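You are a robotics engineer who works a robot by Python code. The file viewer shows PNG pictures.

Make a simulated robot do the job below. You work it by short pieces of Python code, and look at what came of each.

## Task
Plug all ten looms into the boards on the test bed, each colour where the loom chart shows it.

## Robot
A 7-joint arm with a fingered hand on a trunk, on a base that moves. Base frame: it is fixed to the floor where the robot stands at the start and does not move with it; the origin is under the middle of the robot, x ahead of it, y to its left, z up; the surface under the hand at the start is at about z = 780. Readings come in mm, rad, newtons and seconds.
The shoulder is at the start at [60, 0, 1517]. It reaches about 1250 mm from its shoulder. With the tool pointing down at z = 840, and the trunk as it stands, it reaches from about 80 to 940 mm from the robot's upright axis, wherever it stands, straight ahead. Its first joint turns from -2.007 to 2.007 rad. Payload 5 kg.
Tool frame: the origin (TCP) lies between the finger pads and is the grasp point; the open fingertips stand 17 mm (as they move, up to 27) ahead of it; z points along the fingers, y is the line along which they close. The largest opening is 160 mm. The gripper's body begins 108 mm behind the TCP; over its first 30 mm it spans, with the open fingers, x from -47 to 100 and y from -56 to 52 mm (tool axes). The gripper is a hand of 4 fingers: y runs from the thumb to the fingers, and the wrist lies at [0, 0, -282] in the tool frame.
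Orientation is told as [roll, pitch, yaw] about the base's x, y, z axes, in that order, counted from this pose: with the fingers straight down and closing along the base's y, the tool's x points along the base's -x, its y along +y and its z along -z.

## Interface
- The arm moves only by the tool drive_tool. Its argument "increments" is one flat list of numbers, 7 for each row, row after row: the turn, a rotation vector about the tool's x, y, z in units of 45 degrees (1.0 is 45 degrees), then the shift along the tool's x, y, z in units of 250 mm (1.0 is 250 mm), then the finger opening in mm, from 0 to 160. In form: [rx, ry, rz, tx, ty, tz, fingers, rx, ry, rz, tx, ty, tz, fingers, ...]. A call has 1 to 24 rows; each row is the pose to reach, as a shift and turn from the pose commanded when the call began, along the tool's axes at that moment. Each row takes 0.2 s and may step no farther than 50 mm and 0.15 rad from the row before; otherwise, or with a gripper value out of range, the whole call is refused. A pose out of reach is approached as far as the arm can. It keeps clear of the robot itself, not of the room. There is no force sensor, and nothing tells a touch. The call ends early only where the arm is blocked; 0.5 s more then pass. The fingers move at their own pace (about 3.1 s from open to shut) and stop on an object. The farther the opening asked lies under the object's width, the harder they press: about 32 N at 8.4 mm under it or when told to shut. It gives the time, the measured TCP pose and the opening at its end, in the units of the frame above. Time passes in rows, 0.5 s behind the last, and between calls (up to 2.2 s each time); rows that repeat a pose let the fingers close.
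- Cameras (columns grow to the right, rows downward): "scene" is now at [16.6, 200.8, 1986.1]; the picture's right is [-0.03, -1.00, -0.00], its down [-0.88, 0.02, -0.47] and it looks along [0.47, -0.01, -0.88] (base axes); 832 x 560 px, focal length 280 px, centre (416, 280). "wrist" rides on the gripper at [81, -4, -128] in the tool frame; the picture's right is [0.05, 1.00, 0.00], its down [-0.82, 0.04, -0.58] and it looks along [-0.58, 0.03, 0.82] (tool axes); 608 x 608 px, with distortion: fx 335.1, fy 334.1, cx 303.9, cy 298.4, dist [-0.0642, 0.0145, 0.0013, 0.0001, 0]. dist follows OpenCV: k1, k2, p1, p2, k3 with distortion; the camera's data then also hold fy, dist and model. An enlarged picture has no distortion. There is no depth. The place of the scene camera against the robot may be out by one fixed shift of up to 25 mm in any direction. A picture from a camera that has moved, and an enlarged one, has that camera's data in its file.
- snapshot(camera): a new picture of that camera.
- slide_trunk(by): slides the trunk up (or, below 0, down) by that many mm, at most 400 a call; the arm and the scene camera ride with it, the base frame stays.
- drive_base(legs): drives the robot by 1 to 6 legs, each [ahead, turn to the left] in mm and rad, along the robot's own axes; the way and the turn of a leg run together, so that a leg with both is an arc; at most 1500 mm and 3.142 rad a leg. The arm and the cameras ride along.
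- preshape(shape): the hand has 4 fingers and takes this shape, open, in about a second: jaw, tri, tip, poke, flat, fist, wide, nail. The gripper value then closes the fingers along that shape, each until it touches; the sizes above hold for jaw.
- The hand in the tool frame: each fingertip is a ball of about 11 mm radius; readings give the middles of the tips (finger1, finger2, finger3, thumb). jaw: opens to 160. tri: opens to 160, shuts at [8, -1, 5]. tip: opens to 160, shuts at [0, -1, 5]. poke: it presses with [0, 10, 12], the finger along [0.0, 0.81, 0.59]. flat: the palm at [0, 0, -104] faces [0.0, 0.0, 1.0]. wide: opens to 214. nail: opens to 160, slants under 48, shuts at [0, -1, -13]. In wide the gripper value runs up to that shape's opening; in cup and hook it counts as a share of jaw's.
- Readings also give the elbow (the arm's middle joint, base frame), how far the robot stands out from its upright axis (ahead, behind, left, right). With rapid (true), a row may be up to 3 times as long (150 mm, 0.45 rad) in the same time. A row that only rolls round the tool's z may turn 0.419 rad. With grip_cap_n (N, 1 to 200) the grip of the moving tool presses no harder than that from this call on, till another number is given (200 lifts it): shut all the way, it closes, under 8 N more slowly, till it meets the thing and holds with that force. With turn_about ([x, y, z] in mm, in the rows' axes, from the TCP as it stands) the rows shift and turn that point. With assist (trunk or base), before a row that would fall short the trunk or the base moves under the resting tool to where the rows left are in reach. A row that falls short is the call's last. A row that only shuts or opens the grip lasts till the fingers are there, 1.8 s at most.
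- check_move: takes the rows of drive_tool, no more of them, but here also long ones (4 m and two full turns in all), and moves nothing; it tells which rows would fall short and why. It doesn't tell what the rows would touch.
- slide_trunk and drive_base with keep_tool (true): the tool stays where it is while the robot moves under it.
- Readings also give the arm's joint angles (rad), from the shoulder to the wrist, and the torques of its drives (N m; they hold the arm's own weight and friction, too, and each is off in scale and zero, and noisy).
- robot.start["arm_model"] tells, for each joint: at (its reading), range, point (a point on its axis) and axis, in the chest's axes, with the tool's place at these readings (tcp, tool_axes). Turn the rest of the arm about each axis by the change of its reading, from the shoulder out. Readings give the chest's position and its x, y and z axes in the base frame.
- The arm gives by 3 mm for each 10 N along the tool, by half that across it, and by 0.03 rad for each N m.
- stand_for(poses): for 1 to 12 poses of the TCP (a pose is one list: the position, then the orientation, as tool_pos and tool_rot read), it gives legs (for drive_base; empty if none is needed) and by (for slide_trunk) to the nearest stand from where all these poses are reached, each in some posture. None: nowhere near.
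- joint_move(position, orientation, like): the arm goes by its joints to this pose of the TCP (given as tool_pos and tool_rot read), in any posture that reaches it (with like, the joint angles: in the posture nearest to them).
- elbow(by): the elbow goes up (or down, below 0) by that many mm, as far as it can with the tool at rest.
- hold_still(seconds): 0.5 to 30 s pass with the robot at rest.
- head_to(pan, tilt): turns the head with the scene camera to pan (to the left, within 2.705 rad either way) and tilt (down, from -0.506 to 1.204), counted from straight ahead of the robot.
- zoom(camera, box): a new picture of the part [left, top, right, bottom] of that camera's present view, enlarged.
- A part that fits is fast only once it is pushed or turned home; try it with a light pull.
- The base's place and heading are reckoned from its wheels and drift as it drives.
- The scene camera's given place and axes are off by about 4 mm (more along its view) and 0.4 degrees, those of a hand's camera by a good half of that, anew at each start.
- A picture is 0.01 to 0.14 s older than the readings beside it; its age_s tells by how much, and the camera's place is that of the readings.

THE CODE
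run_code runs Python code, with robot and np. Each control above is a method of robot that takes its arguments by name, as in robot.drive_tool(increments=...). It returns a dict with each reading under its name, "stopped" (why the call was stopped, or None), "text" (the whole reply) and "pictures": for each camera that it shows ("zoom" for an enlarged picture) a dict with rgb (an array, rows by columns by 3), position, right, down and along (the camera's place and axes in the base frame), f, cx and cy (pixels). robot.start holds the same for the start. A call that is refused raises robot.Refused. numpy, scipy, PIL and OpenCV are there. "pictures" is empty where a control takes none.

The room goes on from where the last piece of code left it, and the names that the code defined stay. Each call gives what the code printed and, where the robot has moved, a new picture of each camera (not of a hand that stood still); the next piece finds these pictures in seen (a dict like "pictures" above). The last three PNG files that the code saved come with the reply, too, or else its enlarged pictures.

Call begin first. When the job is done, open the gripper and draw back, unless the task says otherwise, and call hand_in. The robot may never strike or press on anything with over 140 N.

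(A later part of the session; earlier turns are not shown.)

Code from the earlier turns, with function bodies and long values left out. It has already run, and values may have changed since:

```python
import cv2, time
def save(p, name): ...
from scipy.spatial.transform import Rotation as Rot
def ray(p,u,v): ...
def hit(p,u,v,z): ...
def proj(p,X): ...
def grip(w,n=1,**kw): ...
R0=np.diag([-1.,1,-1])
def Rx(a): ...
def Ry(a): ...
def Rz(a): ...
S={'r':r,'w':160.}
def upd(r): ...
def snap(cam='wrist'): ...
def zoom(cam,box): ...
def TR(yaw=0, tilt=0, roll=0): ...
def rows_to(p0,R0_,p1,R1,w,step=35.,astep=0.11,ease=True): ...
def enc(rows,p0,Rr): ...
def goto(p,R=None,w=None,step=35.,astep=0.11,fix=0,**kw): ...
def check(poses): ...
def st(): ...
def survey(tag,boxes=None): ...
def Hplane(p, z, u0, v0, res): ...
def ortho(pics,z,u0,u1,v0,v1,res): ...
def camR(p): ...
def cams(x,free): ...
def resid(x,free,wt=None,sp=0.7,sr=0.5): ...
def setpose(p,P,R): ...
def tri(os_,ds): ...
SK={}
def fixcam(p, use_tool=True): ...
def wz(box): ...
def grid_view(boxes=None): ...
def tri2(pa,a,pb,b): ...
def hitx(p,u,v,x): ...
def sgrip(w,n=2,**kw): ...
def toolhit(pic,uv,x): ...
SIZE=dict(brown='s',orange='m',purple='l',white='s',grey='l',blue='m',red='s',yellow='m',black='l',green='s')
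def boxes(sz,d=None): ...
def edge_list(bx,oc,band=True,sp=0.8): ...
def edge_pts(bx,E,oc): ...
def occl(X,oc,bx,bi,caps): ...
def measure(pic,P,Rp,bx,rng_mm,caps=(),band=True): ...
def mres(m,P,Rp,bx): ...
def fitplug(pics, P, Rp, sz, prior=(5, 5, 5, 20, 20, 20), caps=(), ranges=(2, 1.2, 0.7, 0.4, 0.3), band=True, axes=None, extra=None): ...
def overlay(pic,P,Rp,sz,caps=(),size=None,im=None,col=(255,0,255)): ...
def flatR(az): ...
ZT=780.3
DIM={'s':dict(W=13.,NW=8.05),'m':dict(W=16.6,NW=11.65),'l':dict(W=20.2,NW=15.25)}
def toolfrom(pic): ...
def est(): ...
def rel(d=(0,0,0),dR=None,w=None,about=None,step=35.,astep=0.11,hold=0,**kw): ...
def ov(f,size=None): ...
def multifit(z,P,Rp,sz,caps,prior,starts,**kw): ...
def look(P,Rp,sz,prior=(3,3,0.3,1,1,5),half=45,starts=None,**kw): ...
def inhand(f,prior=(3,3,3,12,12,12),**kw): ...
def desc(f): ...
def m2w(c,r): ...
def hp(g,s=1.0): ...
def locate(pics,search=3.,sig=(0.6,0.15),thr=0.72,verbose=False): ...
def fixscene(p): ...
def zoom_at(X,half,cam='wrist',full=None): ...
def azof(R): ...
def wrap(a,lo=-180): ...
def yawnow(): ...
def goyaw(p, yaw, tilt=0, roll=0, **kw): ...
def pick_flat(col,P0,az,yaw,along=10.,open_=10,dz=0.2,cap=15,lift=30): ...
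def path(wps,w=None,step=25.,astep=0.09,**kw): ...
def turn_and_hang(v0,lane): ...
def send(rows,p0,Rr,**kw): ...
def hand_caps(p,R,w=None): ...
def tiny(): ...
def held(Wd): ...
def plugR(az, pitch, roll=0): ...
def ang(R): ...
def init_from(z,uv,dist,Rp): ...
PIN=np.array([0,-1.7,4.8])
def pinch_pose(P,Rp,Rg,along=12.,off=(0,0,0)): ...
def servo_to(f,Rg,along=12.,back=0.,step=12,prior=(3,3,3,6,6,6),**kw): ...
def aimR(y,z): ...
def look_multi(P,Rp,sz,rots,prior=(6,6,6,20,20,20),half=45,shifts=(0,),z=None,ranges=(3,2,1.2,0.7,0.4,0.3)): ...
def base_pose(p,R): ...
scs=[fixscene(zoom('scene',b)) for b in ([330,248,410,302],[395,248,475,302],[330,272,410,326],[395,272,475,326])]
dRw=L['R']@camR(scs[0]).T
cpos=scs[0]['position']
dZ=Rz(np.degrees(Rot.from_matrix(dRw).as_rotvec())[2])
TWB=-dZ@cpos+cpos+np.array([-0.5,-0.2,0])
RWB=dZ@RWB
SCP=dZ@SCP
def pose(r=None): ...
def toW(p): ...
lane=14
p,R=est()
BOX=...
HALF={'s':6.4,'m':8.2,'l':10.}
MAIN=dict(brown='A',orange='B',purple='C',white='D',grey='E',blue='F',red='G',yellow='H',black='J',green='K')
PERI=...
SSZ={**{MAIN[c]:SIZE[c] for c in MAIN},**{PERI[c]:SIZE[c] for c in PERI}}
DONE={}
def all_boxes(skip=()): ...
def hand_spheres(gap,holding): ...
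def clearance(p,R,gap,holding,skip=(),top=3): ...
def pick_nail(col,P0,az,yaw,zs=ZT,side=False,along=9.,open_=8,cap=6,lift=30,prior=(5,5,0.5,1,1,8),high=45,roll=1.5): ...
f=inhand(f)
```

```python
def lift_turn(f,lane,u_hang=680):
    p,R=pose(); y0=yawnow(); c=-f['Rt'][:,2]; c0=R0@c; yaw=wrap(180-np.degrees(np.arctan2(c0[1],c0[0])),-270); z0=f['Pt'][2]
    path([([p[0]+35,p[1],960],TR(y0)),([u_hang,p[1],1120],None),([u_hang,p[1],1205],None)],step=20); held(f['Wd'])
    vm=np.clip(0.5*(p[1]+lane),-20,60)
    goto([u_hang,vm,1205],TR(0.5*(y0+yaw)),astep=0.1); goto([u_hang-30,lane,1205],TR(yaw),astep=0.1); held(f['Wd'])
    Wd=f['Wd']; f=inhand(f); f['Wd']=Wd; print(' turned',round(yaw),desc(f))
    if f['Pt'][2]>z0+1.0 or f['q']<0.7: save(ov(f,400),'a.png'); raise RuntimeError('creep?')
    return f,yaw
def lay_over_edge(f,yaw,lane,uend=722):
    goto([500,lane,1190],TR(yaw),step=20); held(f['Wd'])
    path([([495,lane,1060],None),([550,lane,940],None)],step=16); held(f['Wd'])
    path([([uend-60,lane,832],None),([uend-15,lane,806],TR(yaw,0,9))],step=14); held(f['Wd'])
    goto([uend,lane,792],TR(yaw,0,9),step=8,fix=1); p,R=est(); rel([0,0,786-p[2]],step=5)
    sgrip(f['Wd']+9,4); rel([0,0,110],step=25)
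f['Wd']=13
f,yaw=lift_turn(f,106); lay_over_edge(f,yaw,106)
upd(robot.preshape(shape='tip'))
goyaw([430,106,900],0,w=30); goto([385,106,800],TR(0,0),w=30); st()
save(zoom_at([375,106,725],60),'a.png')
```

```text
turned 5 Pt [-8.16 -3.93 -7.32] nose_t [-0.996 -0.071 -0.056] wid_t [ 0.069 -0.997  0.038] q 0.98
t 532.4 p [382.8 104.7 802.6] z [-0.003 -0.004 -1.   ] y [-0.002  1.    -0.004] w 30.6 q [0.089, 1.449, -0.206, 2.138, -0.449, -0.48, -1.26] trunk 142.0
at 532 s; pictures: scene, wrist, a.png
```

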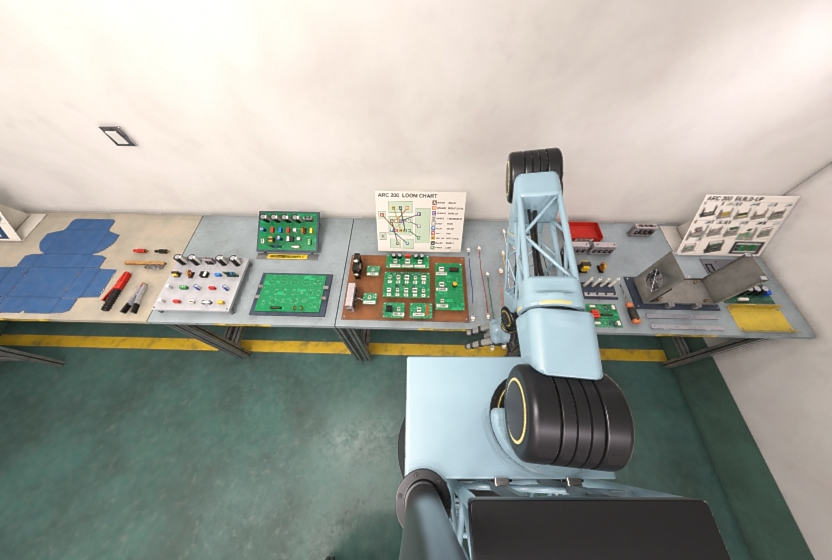

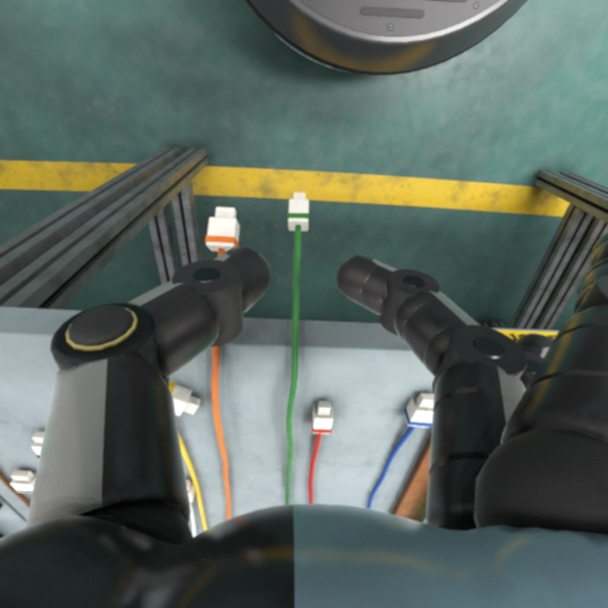

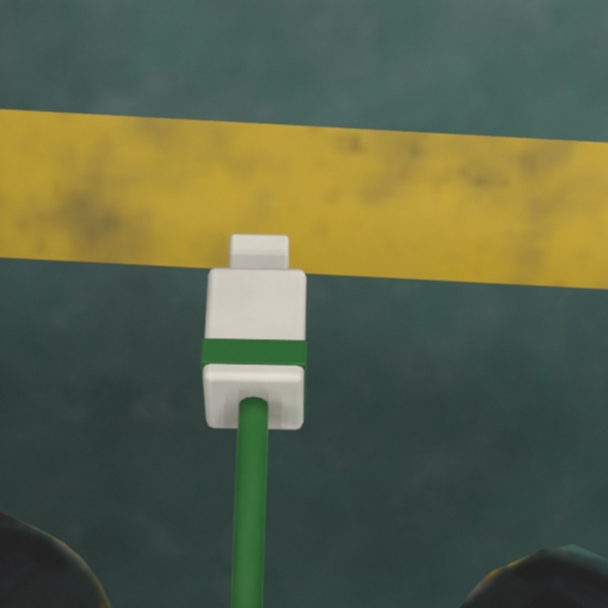

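```python
def blobs(z,thr=150,minA=300):
    im=cv2.GaussianBlur(z['rgb'],(0,0),1.2).astype(int); m=((im.min(2)>thr)&(im.max(2)-im.min(2)<45)&(im[...,0]>=im[...,2]-2)).astype(np.uint8)
    m=cv2.morphologyEx(m,cv2.MORPH_OPEN,np.ones((5,5)))
    mm=cv2.morphologyEx(m,cv2.MORPH_CLOSE,np.ones((41,41)))
    n,lab,stt,cen=cv2.connectedComponentsWithStats(mm); return [(cen[i],stt[i]) for i in range(1,n) if stt[i,4]>minA]
def find_hanging(sz,X,half=60,az=180,pitches=(55,40,70),rolls=(0,),uv=None,z=None,dists=(0,-12,12)):
    z=z or zoom_at(X,half); p,R=toolfrom(z); caps=hand_caps(p,R); c=proj(z,X)[0]; d0=np.linalg.norm(np.array(X)-z['position'])
    if uv is None:
        bl=[b for b in blobs(z) if b[1][2]<z['f']*40/d0 and b[1][3]<z['f']*45/d0]
        if not bl: save(z,'a.png'); raise RuntimeError('no plug seen')
        uv=min(bl,key=lambda b:np.linalg.norm(b[0]-c))[0]
    best=None
    for ro in rolls:
        for dd in dists:
            for pit in pitches:
                Rp=plugR(az,pit,ro); g=fitplug([z],z['position']+ray(z,*uv)*(d0+dd)-Rp@np.array([0,0,-7.]),Rp,sz,prior=(12,12,12,20,20,20),caps=caps,ranges=(3,2,1.2,0.7,0.4,0.3))
                if best is None or g['q']>best['q']: best=g
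                if best['q']>0.93: break
            if best['q']>0.93: break
        if best['q']>0.93: break
    f=best; f.update(pic=z,tp=p,tR=R,caps=caps,sz=sz,Pt=R.T@(f['P']-p),Rt=R.T@f['R']); print(' hanging',f['P'].round(1),ang(f['R']),round(f['q'],2)); return f
def gripR(Rp,ydir,beta,rho=12.,thick=False):
    w=Rp[:,0] if thick else Rp[:,1]; w=w*np.sign(w@np.array(ydir,float)); a=Rp[:,2]
    return np.stack([np.cross(w,a),w,a],1)@Rx(-rho)@Ry(-beta)
f=find_hanging('s',[375,104,720])
for beta in (15,20,25,30):
    Rg=gripR(f['R'],[0,1,0],beta); p=pinch_pose(f['P'],f['R'],Rg,12.3)
    Ri=TR(-180,-beta,12); pi_=SK['K']+[0,0,12.3]-Ri@PIN
    print(beta,Rg[:,2].round(2),clearance(p,Rg,46,False,top=2),clearance(p,Rg,32,True,top=2),'| insert',clearance(pi_,Ri,32,True,skip=('sK',)),clearance(pi_,Ri,39,False,skip=('sK',)))
save(ov(f,400),'a.png')
```

```text
hanging [378.6 100.3 708.5] nose [-0.53 -0.   -0.85] pitch 57.8 az -179.9 | wid [-0.04  1.    0.03] 0.94
15 [-0.29  0.21 -0.93] [(-5.9, 'bench', 'outer-30'), (19.9, 'beam', 'outer-30')] [(-5.9, 'bench', 'outer-30'), (19.6, 'beam', 'outer-30')] | insert [(5.7, 'sJ', 'thumb'), (7.3, 'parts2', 'thumb'), (9.5, 'main', 'thumb')] [(3.0, 'sJ', 'thumb'), (6.9, 'parts2', 'thumb'), (8.8, 'main', 'thumb')]
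20 [-0.21  0.21 -0.95] [(-1.0, 'bench', 'outer-30'), (22.6, 'beam', 'outer-30')] [(-0.7, 'bench', 'outer-30'), (23.0, 'beam', 'outer-30')] | insert [(5.6, 'sJ', 'thumb'), (7.3, 'parts2', 'thumb'), (9.5, 'main', 'thumb')] [(3.0, 'sJ', 'thumb'), (6.8, 'parts2', 'thumb'), (8.8, 'main', 'thumb')]
25 [-0.12  0.21 -0.97] [(3.3, 'bench', 'outer-30'), (24.7, 'beam', 'outer-30')] [(4.3, 'bench', 'outer-30'), (25.9, 'beam', 'outer-30')] | insert [(5.5, 'sJ', 'thumb'), (7.2, 'parts2', 'thumb'), (9.2, 'sKNOB', 'outer+30')] [(3.0, 'sJ', 'thumb'), (6.7, 'parts2', 'thumb'), (8.8, 'main', 'thumb')]
30 [-0.04  0.2  -0.98] [(7.2, 'bench', 'outer-30'), (26.4, 'beam', 'outer-30')] [(8.7, 'bench', 'outer-30'), (28.1, 'beam', 'outer-30')] | insert [(5.3, 'sJ', 'thumb'), (6.9, 'sKNOB', 'outer+30'), (7.1, 'parts2', 'thumb')] [(2.8, 'sJ', 'thumb'), (6.7, 'parts2', 'thumb'), (8.7, 'main', 'thumb')]
at 532 s; pictures: a.png
```

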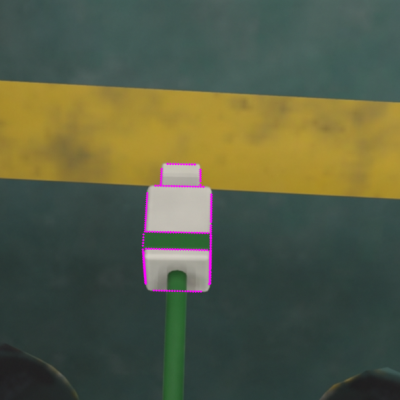

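```python
def grab_hanging(f,beta,rho=12.,along=12.3,ydir=(0,1,0),open_=10,cap=12,thick=False,minclear=2.):
    sz=f['sz']; Wd=12. if thick else DIM[sz]['W']; S['w']=Wd+open_
    Rg=gripR(f['R'],ydir,beta,rho,thick); c=clearance(pinch_pose(f['P'],f['R'],Rg,along),Rg,Wd+open_+22,False); print(' clear',c[:2])
    if c[0][0]<minclear: raise RuntimeError('no room')
    for back,stp in ((45,20),(22,12),(0,10)):
        Rg=gripR(f['R'],ydir,beta,rho,thick); f=servo_to(f,Rg,along,back,stp,prior=(4,4,4,6,6,6))
        if f['q']<0.7: save(ov(f,400),'a.png'); raise RuntimeError('lost the plug, back %d'%back)
    Rg=gripR(f['R'],ydir,beta,rho,thick); e=pinch_pose(f['P'],f['R'],Rg,along)-f['tp']
    if np.linalg.norm(e)>0.7: f=servo_to(f,Rg,along,0,8)
    print(' before',desc(f))
    sgrip(0,4,grip_cap_n=cap); f=inhand(f); f['Wd']=Wd; report(f); return f
def report(f):
    ft=np.array(S['r']['fingertips']); F=f['Rt'].T@(np.array([0,ft[1,1],5.8])-f['Pt']); T=f['Rt'].T@(np.array([0,ft[3,1],3.9])-f['Pt'])
    print(' in hand',desc(f),'| finger in plug',F.round(1),'thumb',T.round(1))
f=grab_hanging(f,28); save(ov(f,400),'a.png')
```

```text
clear [(5.7, 'bench', 'outer-30'), (25.7, 'beam', 'outer-30')]
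 before Pt [ 4.9  -4.11 15.4 ] nose_t [ 0.463 -0.183  0.868] wid_t [0.118 0.983 0.144] q 0.77
 in hand Pt [ 4.73 -1.12 15.19] nose_t [ 0.454 -0.127  0.882] wid_t [0.036 0.992 0.124] q 1.00 | finger in plug [  0.4  14.  -12.4] thumb [  0.5 -17.  -10.1]
at 538 s; pictures: scene, wrist, a.png
```

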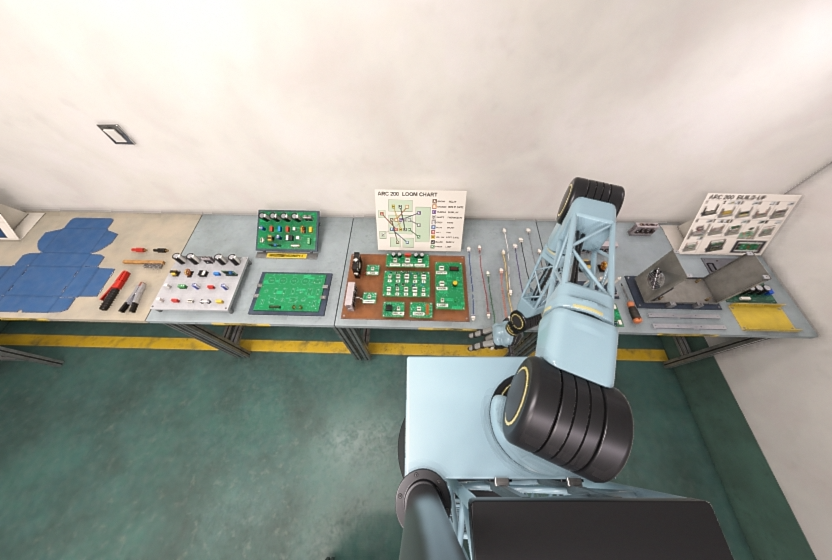

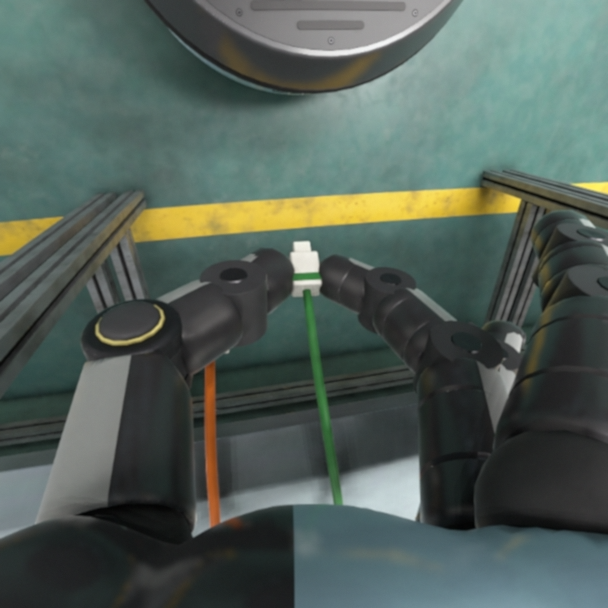

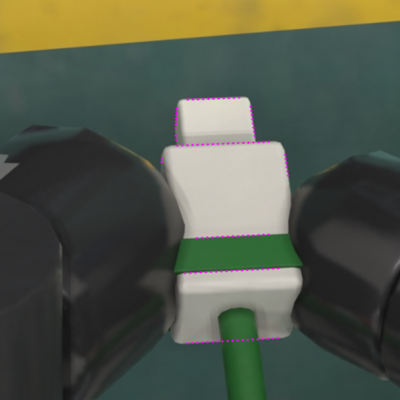

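```python
p,R=pose()
path([(p+[-12,10,0],None),([375,110,820],None),([470,110,950],TR(0,15)),([600,110,1120],None),([620,110,1210],None)],step=20); held(13)
goto([600,130,1210],TR(-90,0),astep=0.1); upd(robot.hold_still(seconds=2)); held(13); st()
Wd=13; f=inhand(f); f['Wd']=Wd; report(f)
save(zoom_at([600,80,1080],80,'scene'),'a.png')
```

```text
t 552.2 p [ 600.1  131.1 1209.5] z [-0.002 -0.004 -1.   ] y [ 1.     0.002 -0.002] w 9.5 q [0.307, 0.572, 0.148, 2.091, -0.176, 0.492, -0.002] trunk 152.0
 in hand Pt [ 4.77 -0.98 15.67] nose_t [ 0.489 -0.13   0.862] wid_t [0.031 0.991 0.131] q 0.94 | finger in plug [  1.2  13.7 -12.8] thumb [  1.  -17.3 -10.4]
at 553 s; pictures: scene, wrist, a.png
```

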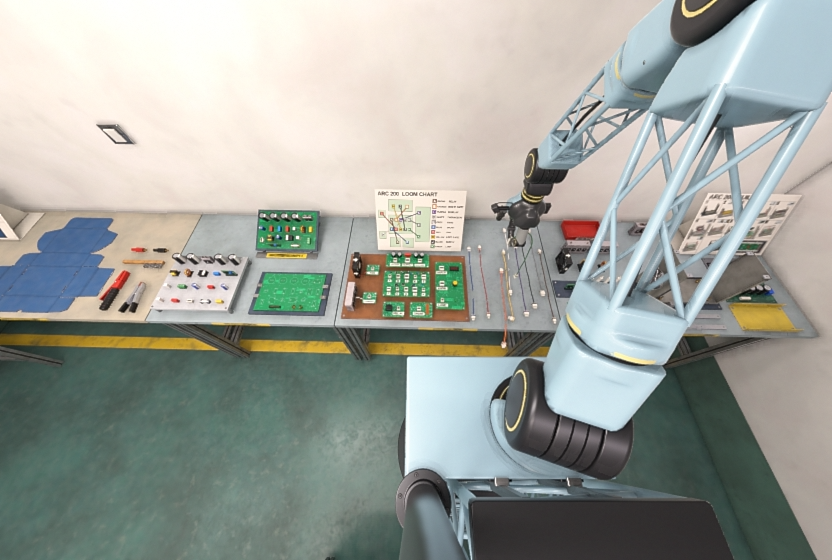

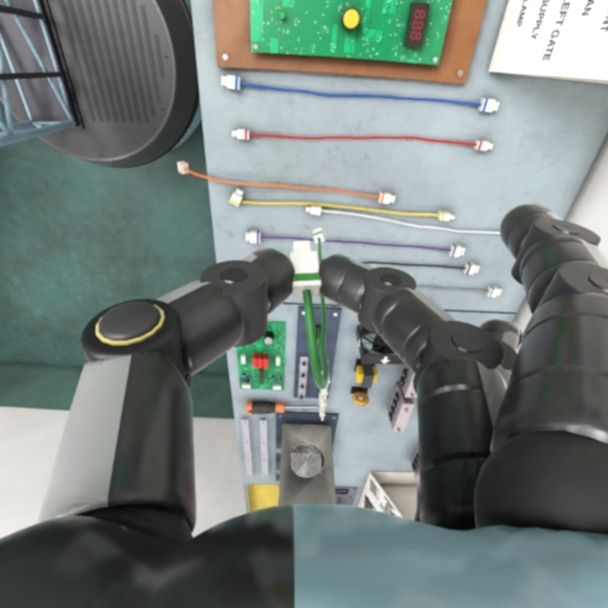

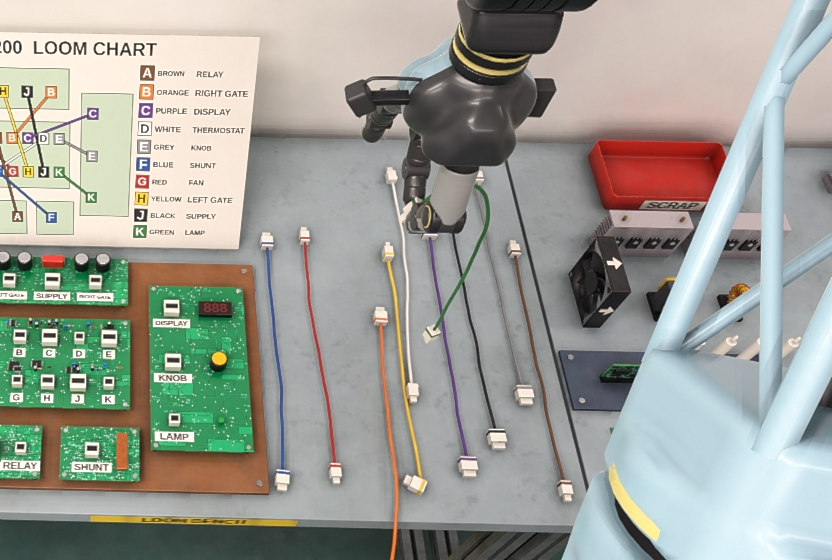

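```python
BEDROT=0.15
def target_R(f,yaw):
    # tool orientation that stands the held plug upright, its width along v, with the tool's y near that of TR(yaw)
    best=None
    for k in (0,180):
        Rp=Rz(BEDROT+k)@R0; Rt=Rp@f['Rt'].T; s=Rt[:,1]@TR(yaw)[:,1]
        if best is None or s>best[0]: best=(s,Rt,Rp)
    return best[1],best[2]
def tool_for(f,P,Rt): return np.array(P)-Rt@f['Pt']
def measure2(f,scene=True,prior=(2,2,2,6,6,6),half=50,inh=True):
    p,R=est()
    P,Rp=(p+R@f['Pt'],R@f['Rt']) if inh else (f['P'],f['R'])
    z=zoom_at(P+Rp@[0,0,-3],half); wide=[wz([104,10,404,310]),wz([244,10,544,310])]
    L=locate(wide,search=2.5)
    if L is not None and L['n']>=12:
        dP=L['P']-z['position']; dR=L['R']@camR(z).T
        if inh: P=L['P']+dR@(P-z['position']); Rp=dR@Rp
        z=setpose(z,L['P'],L['R'])
    p,R=toolfrom(z); caps=hand_caps(p,R); a,b=z['right'],z['down']
    g=multifit(z,P,Rp,f['sz'],caps,prior,[np.zeros(3),2*a,-2*a,2*b,-2*b])
    g.update(pic=z,tp=p,tR=R,caps=caps,sz=f['sz'],Wd=f.get('Wd'),loc=None if L is None else (L['n'],round(L['med'],2)))
    g['P1']=g['P'].copy()
    if scene:
        sz_=zoom_at(g['P'],30,'scene'); L2=locate([sz_],search=3,sig=(1.0,0.1),thr=0.62)
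        if L2 is not None and L2['n']>=10:
            sz_=setpose(sz_,L2['P'],L2['R']); g['spic']=sz_
            if scene=='fit':
                h=fitplug([z,sz_],g['P'],g['R'],f['sz'],prior=(1,1,1,3,3,3),caps=caps,ranges=(0.9,0.6,0.4)); g['P'],g['R'],g['q2']=h['P'],h['R'],h['q']
    g['Pt']=R.T@(g['P']-p); g['Rt']=R.T@g['R']; return g
def err(g,n):
    tip=g['P']+g['R'][:,2]*8; d=tip-SK[n]; w=g['R'][:,1]*np.sign(g['R'][1,1]); a=g['R'][:,2]
    return 'tip off %s lean(u,v) %.1f %.1f yaw %.1f q %.2f loc %s'%(d.round(2),np.degrees(a[0]),np.degrees(a[1]),np.degrees(-w[0])-BEDROT,g['q'],g['loc'])
def both(g,size=400):
    a=ov(g,size)
    if 'spic' not in g: return a
    s_=g['spic']; c=proj(s_,g['P'])[0].astype(int); im=s_['rgb']; x0=int(np.clip(c[0]-100,0,im.shape[1]-200)); y0=int(np.clip(c[1]-100,0,im.shape[0]-200))
    cr=dict(s_); cr.pop('_g',None); k=size/200; cr['rgb']=cv2.resize(im[y0:y0+200,x0:x0+200],(size,size),interpolation=cv2.INTER_CUBIC); cr['f']=s_['f']*k; cr['cx']=(s_['cx']-x0)*k; cr['cy']=(s_['cy']-y0)*k
    return np.hstack([a,overlay(cr,g['P'],g['R'],g['sz'],g['caps'])])
n='K'; Rt,Rp=target_R(f,-180); print(Rt.round(2))
Rlean=Ry(-15)@Rt
goto([570,300,1150],TR(-140,-5),astep=0.1); goto([560,SK[n][1],1050],Rlean,astep=0.1); held(13)
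goto([565,SK[n][1],890],Rlean,step=18); goto(tool_for(f,SK[n]+[0,0,33],Rt),Rt,step=14,astep=0.06,fix=1); held(13); st()
g=measure2(f,'fit'); print(err(g,n),g['P1'],g['P'],g.get('q2')); report(g); save(both(g),'a.png')
```

```text
[[ 0.87  0.04 -0.49]
 [-0.03 -0.99 -0.13]
 [-0.49  0.13 -0.86]]
t 563.8 p [617.  416.2 861.2] z [-0.49  -0.129 -0.862] y [ 0.045 -0.991  0.123] w 9.5 q [-0.443, 1.466, -0.237, 1.241, 0.351, 1.011, 1.662] trunk 152.0
tip off [-0.46  1.36 24.58] lean(u,v) 0.1 -0.3 yaw 0.4 q 1.00 loc (171, np.float64(0.11)) [613.257 415.121 846.162] [613.102 415.102 846.084] 0.759902038061879
 in hand Pt [ 5.26 -1.02 15.01] nose_t [ 0.491 -0.118  0.863] wid_t [0.028 0.992 0.119] q 1.00 | finger in plug [  0.5  14.  -12.3] thumb [  0.3 -17.  -10.3]
at 565 s; pictures: scene, wrist, a.png
```

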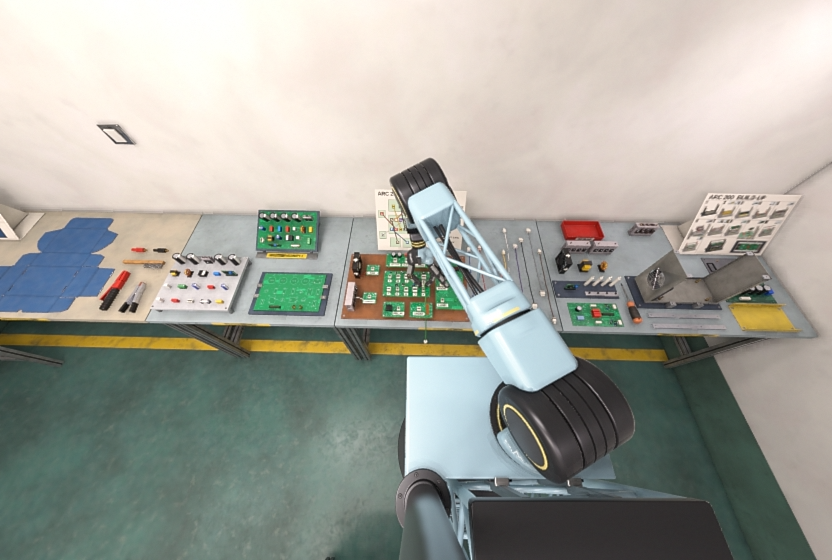

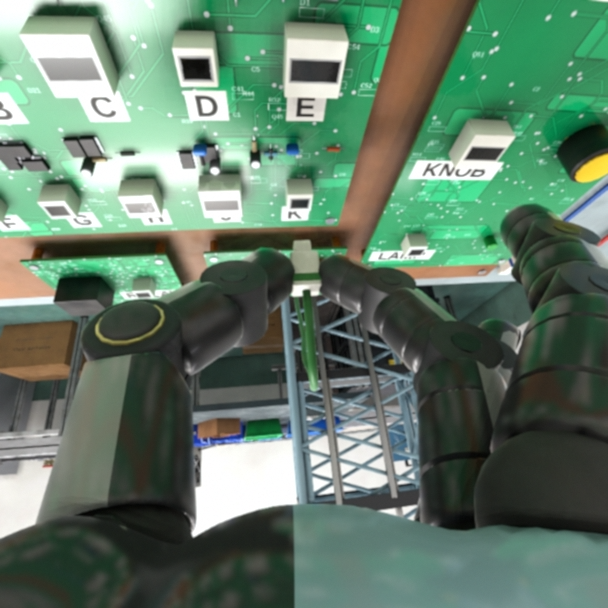

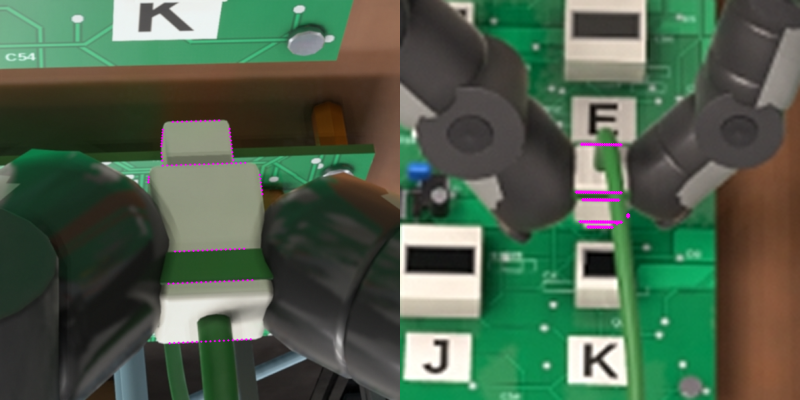

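```python
def correct(g,n,h,rot=True,gain=1.,step=6):
    # bring the nose tip to h above the mouth
    tip=g['P']+g['R'][:,2]*8; d=(SK[n]+[0,0,h]-tip); d[:2]*=gain
    if rot:
        Rp=Rz(BEDROT)@R0; Rp=Rp if Rp[:,1]@g['R'][:,1]>0 else Rz(180)@Rp; dR=Rp@g['R'].T
        if Rot.from_matrix(dR).magnitude()>np.radians(0.8): return rel(d,dR,about=g['Pt']+g['Rt'][:,2]*8,step=step,astep=0.05)
    return rel(d,step=step)
def align(g,n,h=2.,tol=0.3,tries=6,verbose=True):
    for i in range(tries):
        correct(g,n,h); g=measure2(g,False); d=g['P']+g['R'][:,2]*8-SK[n]
        if verbose: print('  ',err(g,n))
        if g['q']<0.6: save(ov(g,400),'a.png'); raise RuntimeError('poor fit')
        if np.abs(d[:2]).max()<tol and abs(d[2]-h)<1: break
    return g
correct(g,n,8); g=measure2(g,False); print(err(g,n))
g=align(g,n); a=ov(g,400)
for k in range(3):
    rel([0,0,-2.5],step=3); g=measure2(g,False); print(err(g,n),g['Pt'].round(2),S['r']['joint torques'][1])
save(np.hstack([a,ov(g,400)]),'a.png')
```

```text
tip off [-0.98  0.83  8.67] lean(u,v) -0.2 -0.5 yaw 0.6 q 0.98 loc (154, np.float64(0.09))
   tip off [ 0.68 -1.15  0.84] lean(u,v) -0.2 -0.5 yaw 0.5 q 0.99 loc (124, np.float64(0.08))
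   tip off [-0.31  0.18  1.47] lean(u,v) -0.1 -0.4 yaw 0.5 q 1.00 loc (133, np.float64(0.09))
   tip off [-0.02 -0.83  2.41] lean(u,v) -0.1 -0.3 yaw 0.6 q 1.00 loc (136, np.float64(0.09))
   tip off [-0.08  0.4   2.15] lean(u,v) -0.1 -0.2 yaw 0.1 q 0.98 loc (72, np.float64(0.11))
   tip off [-0.12  0.35  2.06] lean(u,v) -0.0 -0.2 yaw -0.0 q 0.98 loc (73, np.float64(0.12))
   tip off [1.   0.6  2.05] lean(u,v) 0.0 -0.3 yaw 0.3 q 1.00 loc (135, np.float64(0.09))
tip off [1.1  0.61 0.68] lean(u,v) -0.1 -0.4 yaw 0.4 q 1.00 loc (129, np.float64(0.09)) [ 5.27 -1.01 14.95] -53.66
tip off [-0.26 -0.05 -0.82] lean(u,v) 2.9 -3.6 yaw 0.3 q 0.93 loc (121, np.float64(0.08)) [ 4.01 -1.97 14.25] -54.91
tip off [-2.45 -0.23 -2.19] lean(u,v) -3.9 -3.5 yaw 0.6 q 0.80 loc (114, np.float64(0.09)) [ 2.82 -1.64 14.93] -53.77
at 573 s; pictures: scene, wrist, a.png
```

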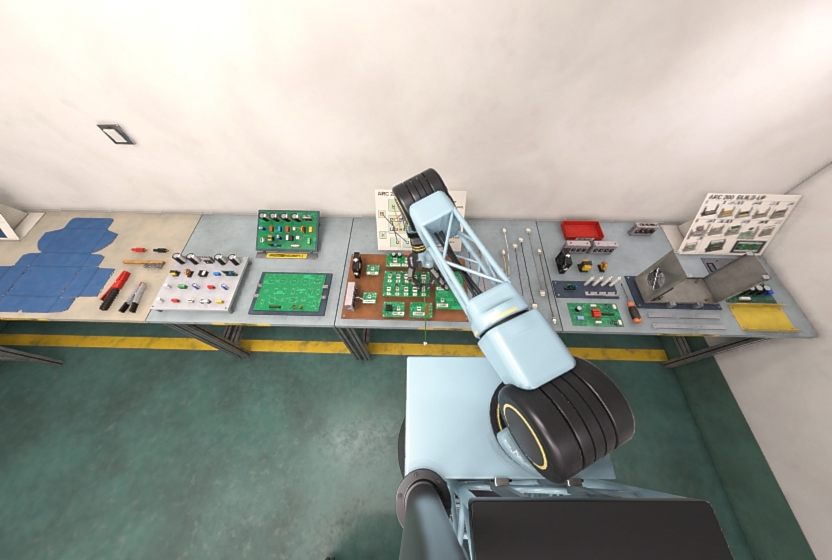

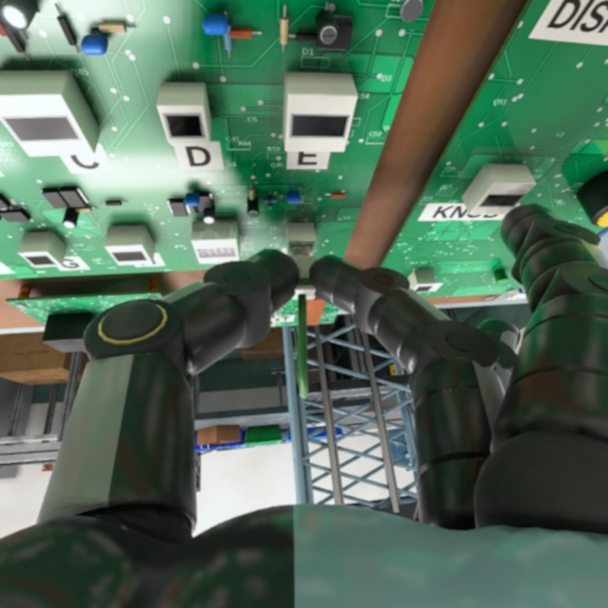

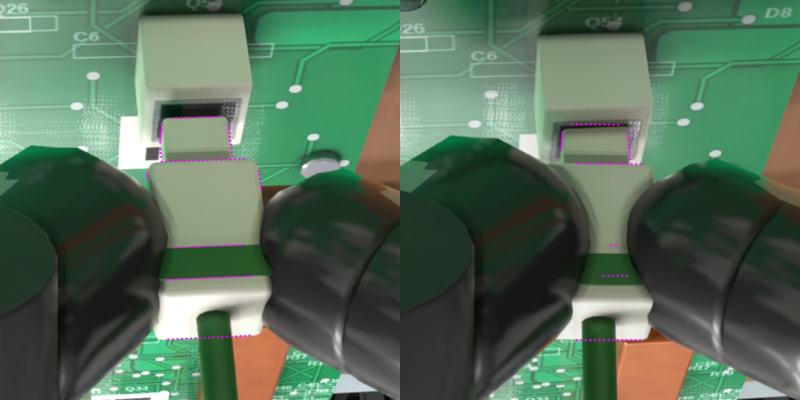

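```python
print(S['r']['grip_width'],S['r']['fingertips'],S['r']['joint torques'])
g2=measure2(g,True,prior=(3,3,3,15,15,15)); print(err(g2,n)); report(g2)
z=zoom_at(g['P'],30); s_=zoom_at(g['P'],12,'scene')
save(np.hstack([z['rgb'],cv2.resize(s_['rgb'],(903,608))]),'a.png')
```

```text
7.8 [[31.4, 94.8, 3.8], [-0.1, 11.3, 4.8], [-29.9, 101.9, 1.4], [0.3, -13.4, 2.7]] [1.32, -53.77, -4.24, -7.6, 0.42, 0.13, -0.03]
tip off [-3.11 -0.25 -2.09] lean(u,v) -6.8 -3.8 yaw 0.7 q 0.82 loc (112, np.float64(0.1))
 in hand Pt [ 2.56 -1.69 15.01] nose_t [ 0.383 -0.062  0.922] wid_t [0.004 0.998 0.065] q 0.82 | finger in plug [  1.4  12.3 -10.3] thumb [  1.6 -12.4 -10.5]
at 573 s; pictures: a.png
```

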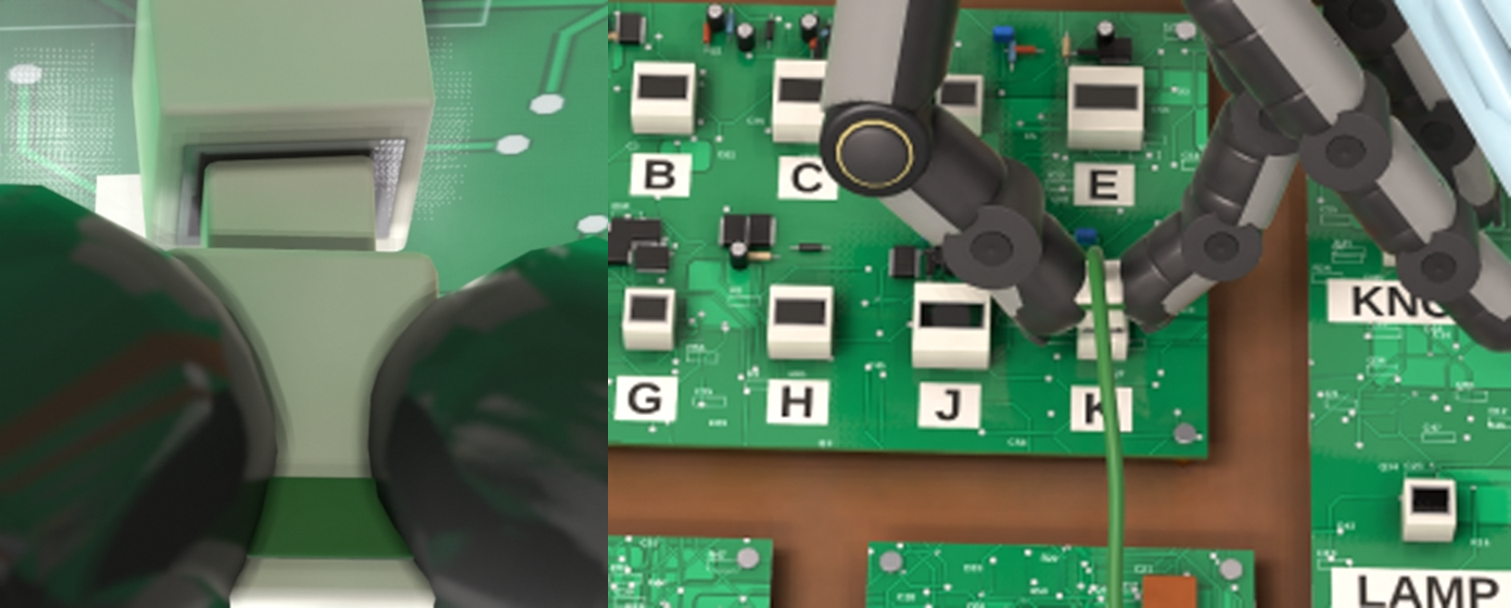

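```python
print('tool now',g2['tp'].round(2),'tool for tip at mouth',tool_for(dict(Pt=np.array([5.27,-1.01,14.95])),SK[n]+[0,0,8],g2['tR']).round(2))
print(S['r']['text'])
g3=measure2(g2,'fit',prior=(3,3,3,15,15,15),half=35); print(err(g3,n),g3['P1'],g3['P']); report(g3); save(both(g3,500),'a.png')
```

```text
tool now [616.6  414.31 833.75] tool for tip at mouth [616.34 414.75 837.11]
time: 572.7
tool_pos: [680.8, 303.6, 834.3]
tool_rot: [0.142, -0.513, 2.947]
grip_width: 7.8
shape: tip
fingertips: [[31.4, 94.8, 3.8], [-0.1, 11.3, 4.8], [-29.9, 101.9, 1.4], [0.3, -13.4, 2.7]]
joint angles: [-0.435, 1.522, -0.236, 1.183, 0.353, 1.011, 1.667]
joint torques: [1.32, -53.77, -4.24, -7.6, 0.42, 0.13, -0.03]
elbow: [570.2, 341.4, 1466.0]
joints allow a turn about the tool's z of: [1.571, -5.411]
trunk travel left (down, up): [-838.0, 152.0]
robot x, y, heading: [27.6, 217.0, -0.145]
stands out: [828.0, 310.0, 350.0, 350.0]
chest position: [30.3, 217.2, 1482.5]
chest axes: [[0.9896, -0.1435, 0.0001], [0.1435, 0.9896, -0.0001], [0.0, 0.0001, 1.0]]
head pan, tilt: [0.0, 1.049]
tip off [-3.24 -0.28 -2.27] lean(u,v) -6.1 -3.4 yaw 0.2 q 0.83 loc (114, np.float64(0.09)) [611.457 413.948 819.385] [611.185 413.879 819.176]
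 in hand Pt [ 2.46 -1.61 15.26] nose_t [ 0.395 -0.07   0.916] wid_t [-0.001  0.997  0.077] q 0.83 | finger in plug [  1.9  12.2 -10.5] thumb [  1.9 -12.6 -10.5]
at 573 s; pictures: a.png
```

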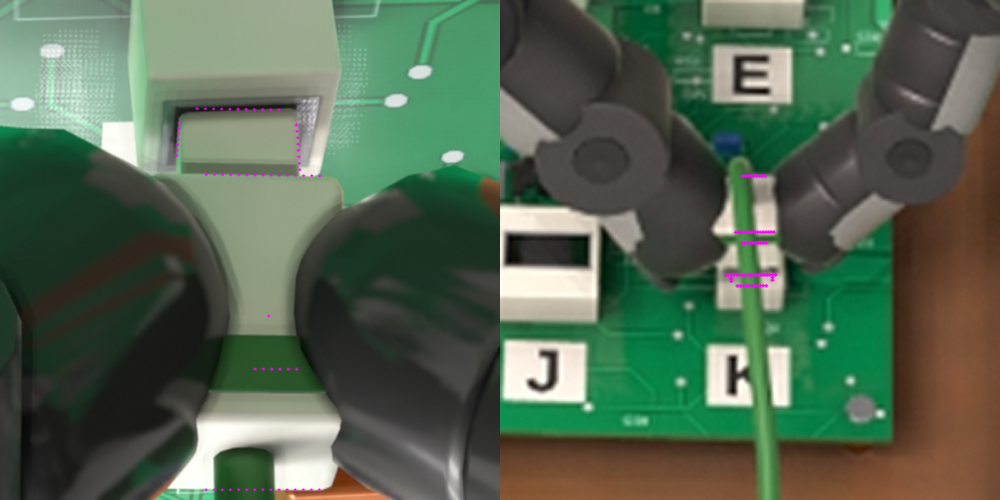

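```python
ims=[]
def shot(P=None,half=35,size=400):
    z=zoom_at(SK[n]+[0,0,12] if P is None else P,half); return cv2.resize(z['rgb'],(size,size),interpolation=cv2.INTER_AREA)
r=upd(robot.hold_still(seconds=1)); print(r['grip_width'],r['fingertips'][1::2],r['joint torques']); ims.append(shot())
for k in range(2):
    r=rel([0,0,2.5],step=3); print(r['grip_width'],r['fingertips'][1::2],r['joint torques']); ims.append(shot())
g=measure2(g,False,prior=(3,3,3,15,15,15)); print(err(g,n),g['tp']); report(g)
save(np.hstack(ims),'a.png')
```

```text
7.8 [[-0.1, 11.3, 4.8], [0.3, -13.4, 2.7]] [0.88, -53.06, -4.16, -7.49, 0.41, 0.08, 0.02]
7.7 [[-0.1, 11.3, 4.8], [0.3, -13.4, 2.7]] [0.67, -56.48, -4.66, -7.75, 0.33, 0.6, -0.08]
7.7 [[-0.1, 11.3, 4.8], [0.3, -13.4, 2.7]] [1.41, -54.29, -4.65, -7.44, 0.15, 0.8, 0.03]
tip off [1.24 0.92 1.42] lean(u,v) 5.9 -3.4 yaw 0.9 q 1.00 loc (124, np.float64(0.08)) [616.826 414.889 837.552]
 in hand Pt [ 4.71 -2.13 14.04] nose_t [ 0.577 -0.06   0.814] wid_t [0.009 0.998 0.067] q 1.00 | finger in plug [  1.3  12.8 -10.2] thumb [  1.6 -12.  -10.3]
at 576 s; pictures: scene, wrist, a.png
```

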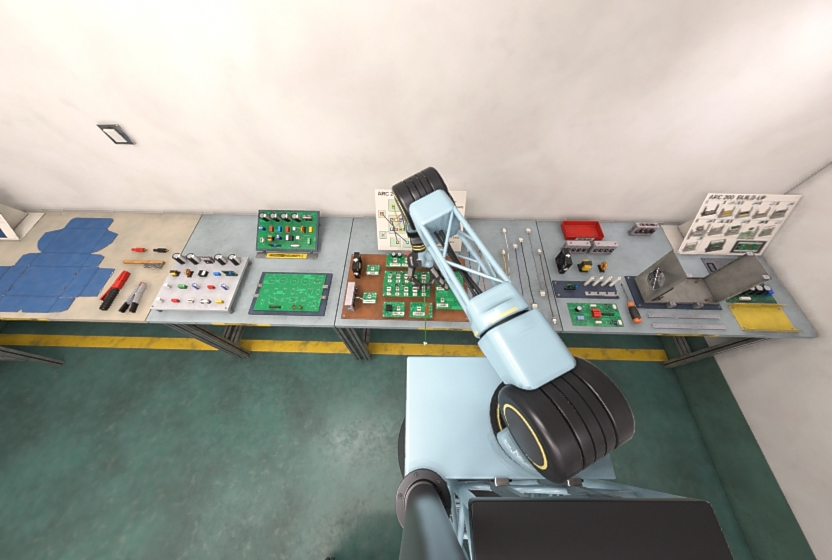

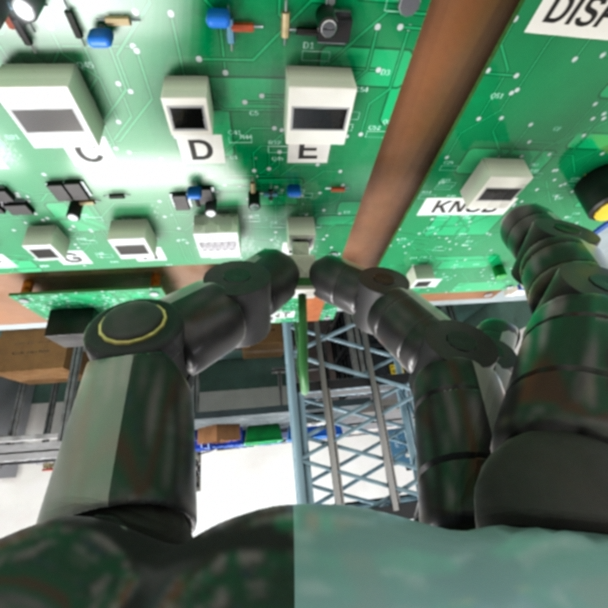

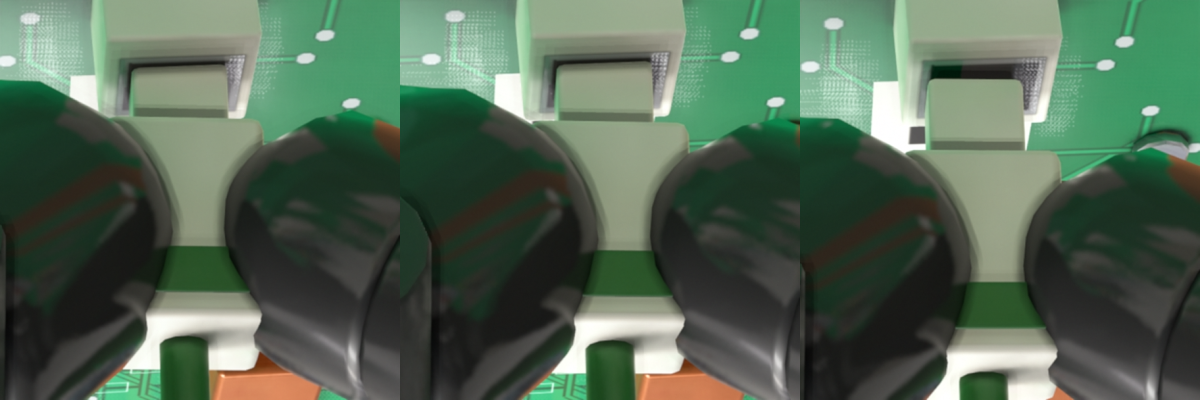

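```python
def gap(): ft=S['r']['fingertips']; return round(ft[1][1]-ft[3][1],1)
def tipoff(g,n): return g['P']+g['R'][:,2]*8-SK[n]
def centre(g,n,h=1.0,tol=0.3,tries=12,rot=False):
    for i in range(tries):
        d=tipoff(g,n)
        if np.abs(d[:2]).max()<tol and -0.7<d[2]-h<0.8: return g,True
        if d[2]<0.3 and np.abs(d[:2]).max()>0.5: rel([0,0,1.5],step=3)
        else: correct(g,n,h,rot=rot and i<2,gain=0.8)
        g=measure2(g,False); print('  ',err(g,n),gap())
        if g['q']<0.6: save(ov(g,400),'a.png'); raise RuntimeError('poor fit')
    return g,False
g,ok=centre(g,n,1.2); ims=[shot()]
if ok:
    for k in range(2):
        rel([0,0,-2.5],step=3); g=measure2(g,False); print(err(g,n),g['Pt'].round(2),g['tp'].round(2),gap(),S['r']['joint torques']); ims.append(shot())
save(np.hstack(ims),'a.png')
```

```text
tip off [0.5  0.06 1.17] lean(u,v) 5.9 -3.3 yaw 0.9 q 1.00 loc (127, np.float64(0.1)) 24.7
   tip off [0.58 0.08 1.31] lean(u,v) 5.8 -2.9 yaw 0.8 q 1.00 loc (127, np.float64(0.08)) 24.7
   tip off [-0.34  0.18  1.  ] lean(u,v) 5.5 -2.9 yaw 0.1 q 0.97 loc (129, np.float64(0.09)) 24.7
   tip off [0.8  0.57 1.92] lean(u,v) 5.8 -3.5 yaw 2.2 q 0.94 loc (128, np.float64(0.08)) 24.7
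   tip off [-0.21 -0.46  0.5 ] lean(u,v) 5.6 -3.6 yaw 1.5 q 0.99 loc (124, np.float64(0.08)) 24.7
   tip off [-0.12  0.81  1.42] lean(u,v) 5.7 -3.6 yaw 1.1 q 0.97 loc (127, np.float64(0.08)) 24.7
   tip off [-0.97 -0.08  1.11] lean(u,v) 5.7 -3.1 yaw 0.5 q 0.95 loc (134, np.float64(0.09)) 24.7
   tip off [ 0.1  -1.02  0.81] lean(u,v) 5.7 -3.4 yaw 0.7 q 1.00 loc (127, np.float64(0.07)) 24.7
   tip off [0.43 0.   0.79] lean(u,v) 5.8 -3.4 yaw 0.7 q 1.00 loc (100, np.float64(0.12)) 24.7
   tip off [0.49 0.27 1.41] lean(u,v) 5.7 -3.6 yaw 2.1 q 0.94 loc (129, np.float64(0.09)) 24.7
   tip off [-0.43 -0.46  1.26] lean(u,v) 5.6 -3.5 yaw 1.4 q 0.94 loc (123, np.float64(0.08)) 24.7
   tip off [-0.29 -0.4   1.43] lean(u,v) 5.6 -2.9 yaw 0.6 q 0.99 loc (134, np.float64(0.09)) 24.7
at 582 s; pictures: scene, wrist, a.png
```

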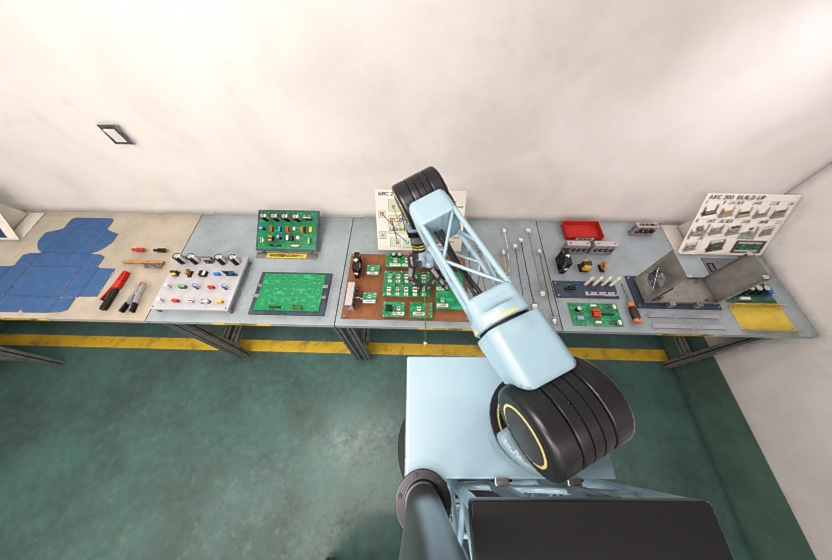

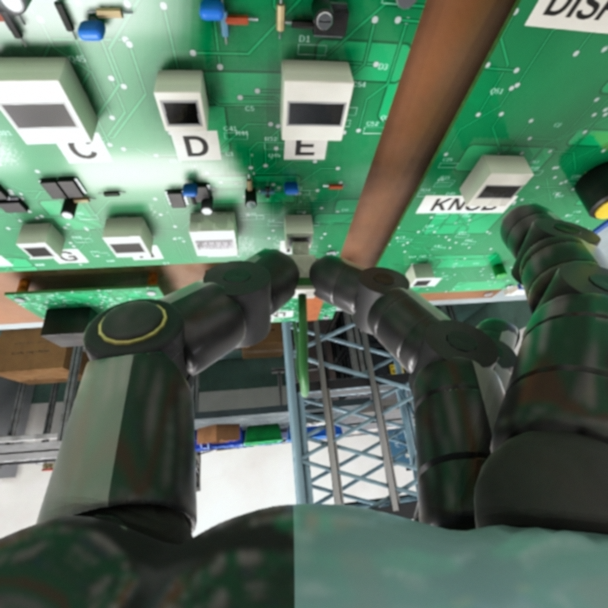

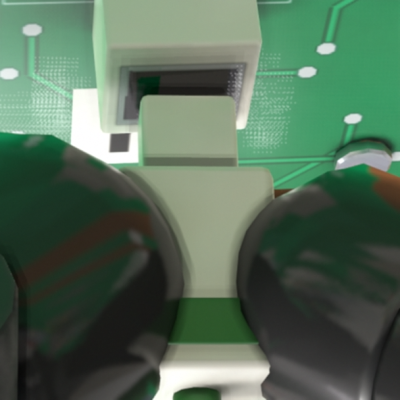

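```python
ims=[]
for k in range(4):
    rel([0.1*(k==0),0.15*(k==0),-1.7],step=3); g=measure2(g,False); print(err(g,n),g['Pt'].round(2),g['tp'].round(2),gap(),S['r']['joint torques']); ims.append(shot(size=330))
save(np.hstack(ims),'a.png')
```

```text
tip off [ 0.22 -0.02 -0.24] lean(u,v) 8.5 -3.5 yaw 1.4 q 0.97 loc (123, np.float64(0.08)) [ 5.07 -2.05 13.73] [614.98 414.03 835.75] 25.3 [1.55, -54.2, -4.18, -7.18, 0.29, 0.6, -0.03]
tip off [-0.68 -0.09 -1.69] lean(u,v) 11.7 -4.1 yaw 0.9 q 0.93 loc (122, np.float64(0.07)) [ 4.38 -2.02 13.85] [614.28 414.07 833.96] 26.8 [1.1, -54.34, -4.28, -7.19, 0.31, 0.46, 0.01]
tip off [-0.73 -0.24 -2.46] lean(u,v) 13.9 -4.3 yaw -0.3 q 0.93 loc (116, np.float64(0.08)) [ 3.75 -1.85 13.72] [614.41 414.09 832.68] 26.8 [1.25, -52.94, -3.86, -7.42, 0.37, 0.28, 0.03]
tip off [-2.42 -0.37 -2.95] lean(u,v) 13.8 -4.3 yaw -1.4 q 0.80 loc (120, np.float64(0.09)) [ 2.19 -1.75 14.6 ] [614.52 414.13 832.19] 26.8 [1.35, -51.51, -3.98, -7.15, 0.37, -0.11, 0.03]
at 589 s; pictures: scene, wrist, a.png
```

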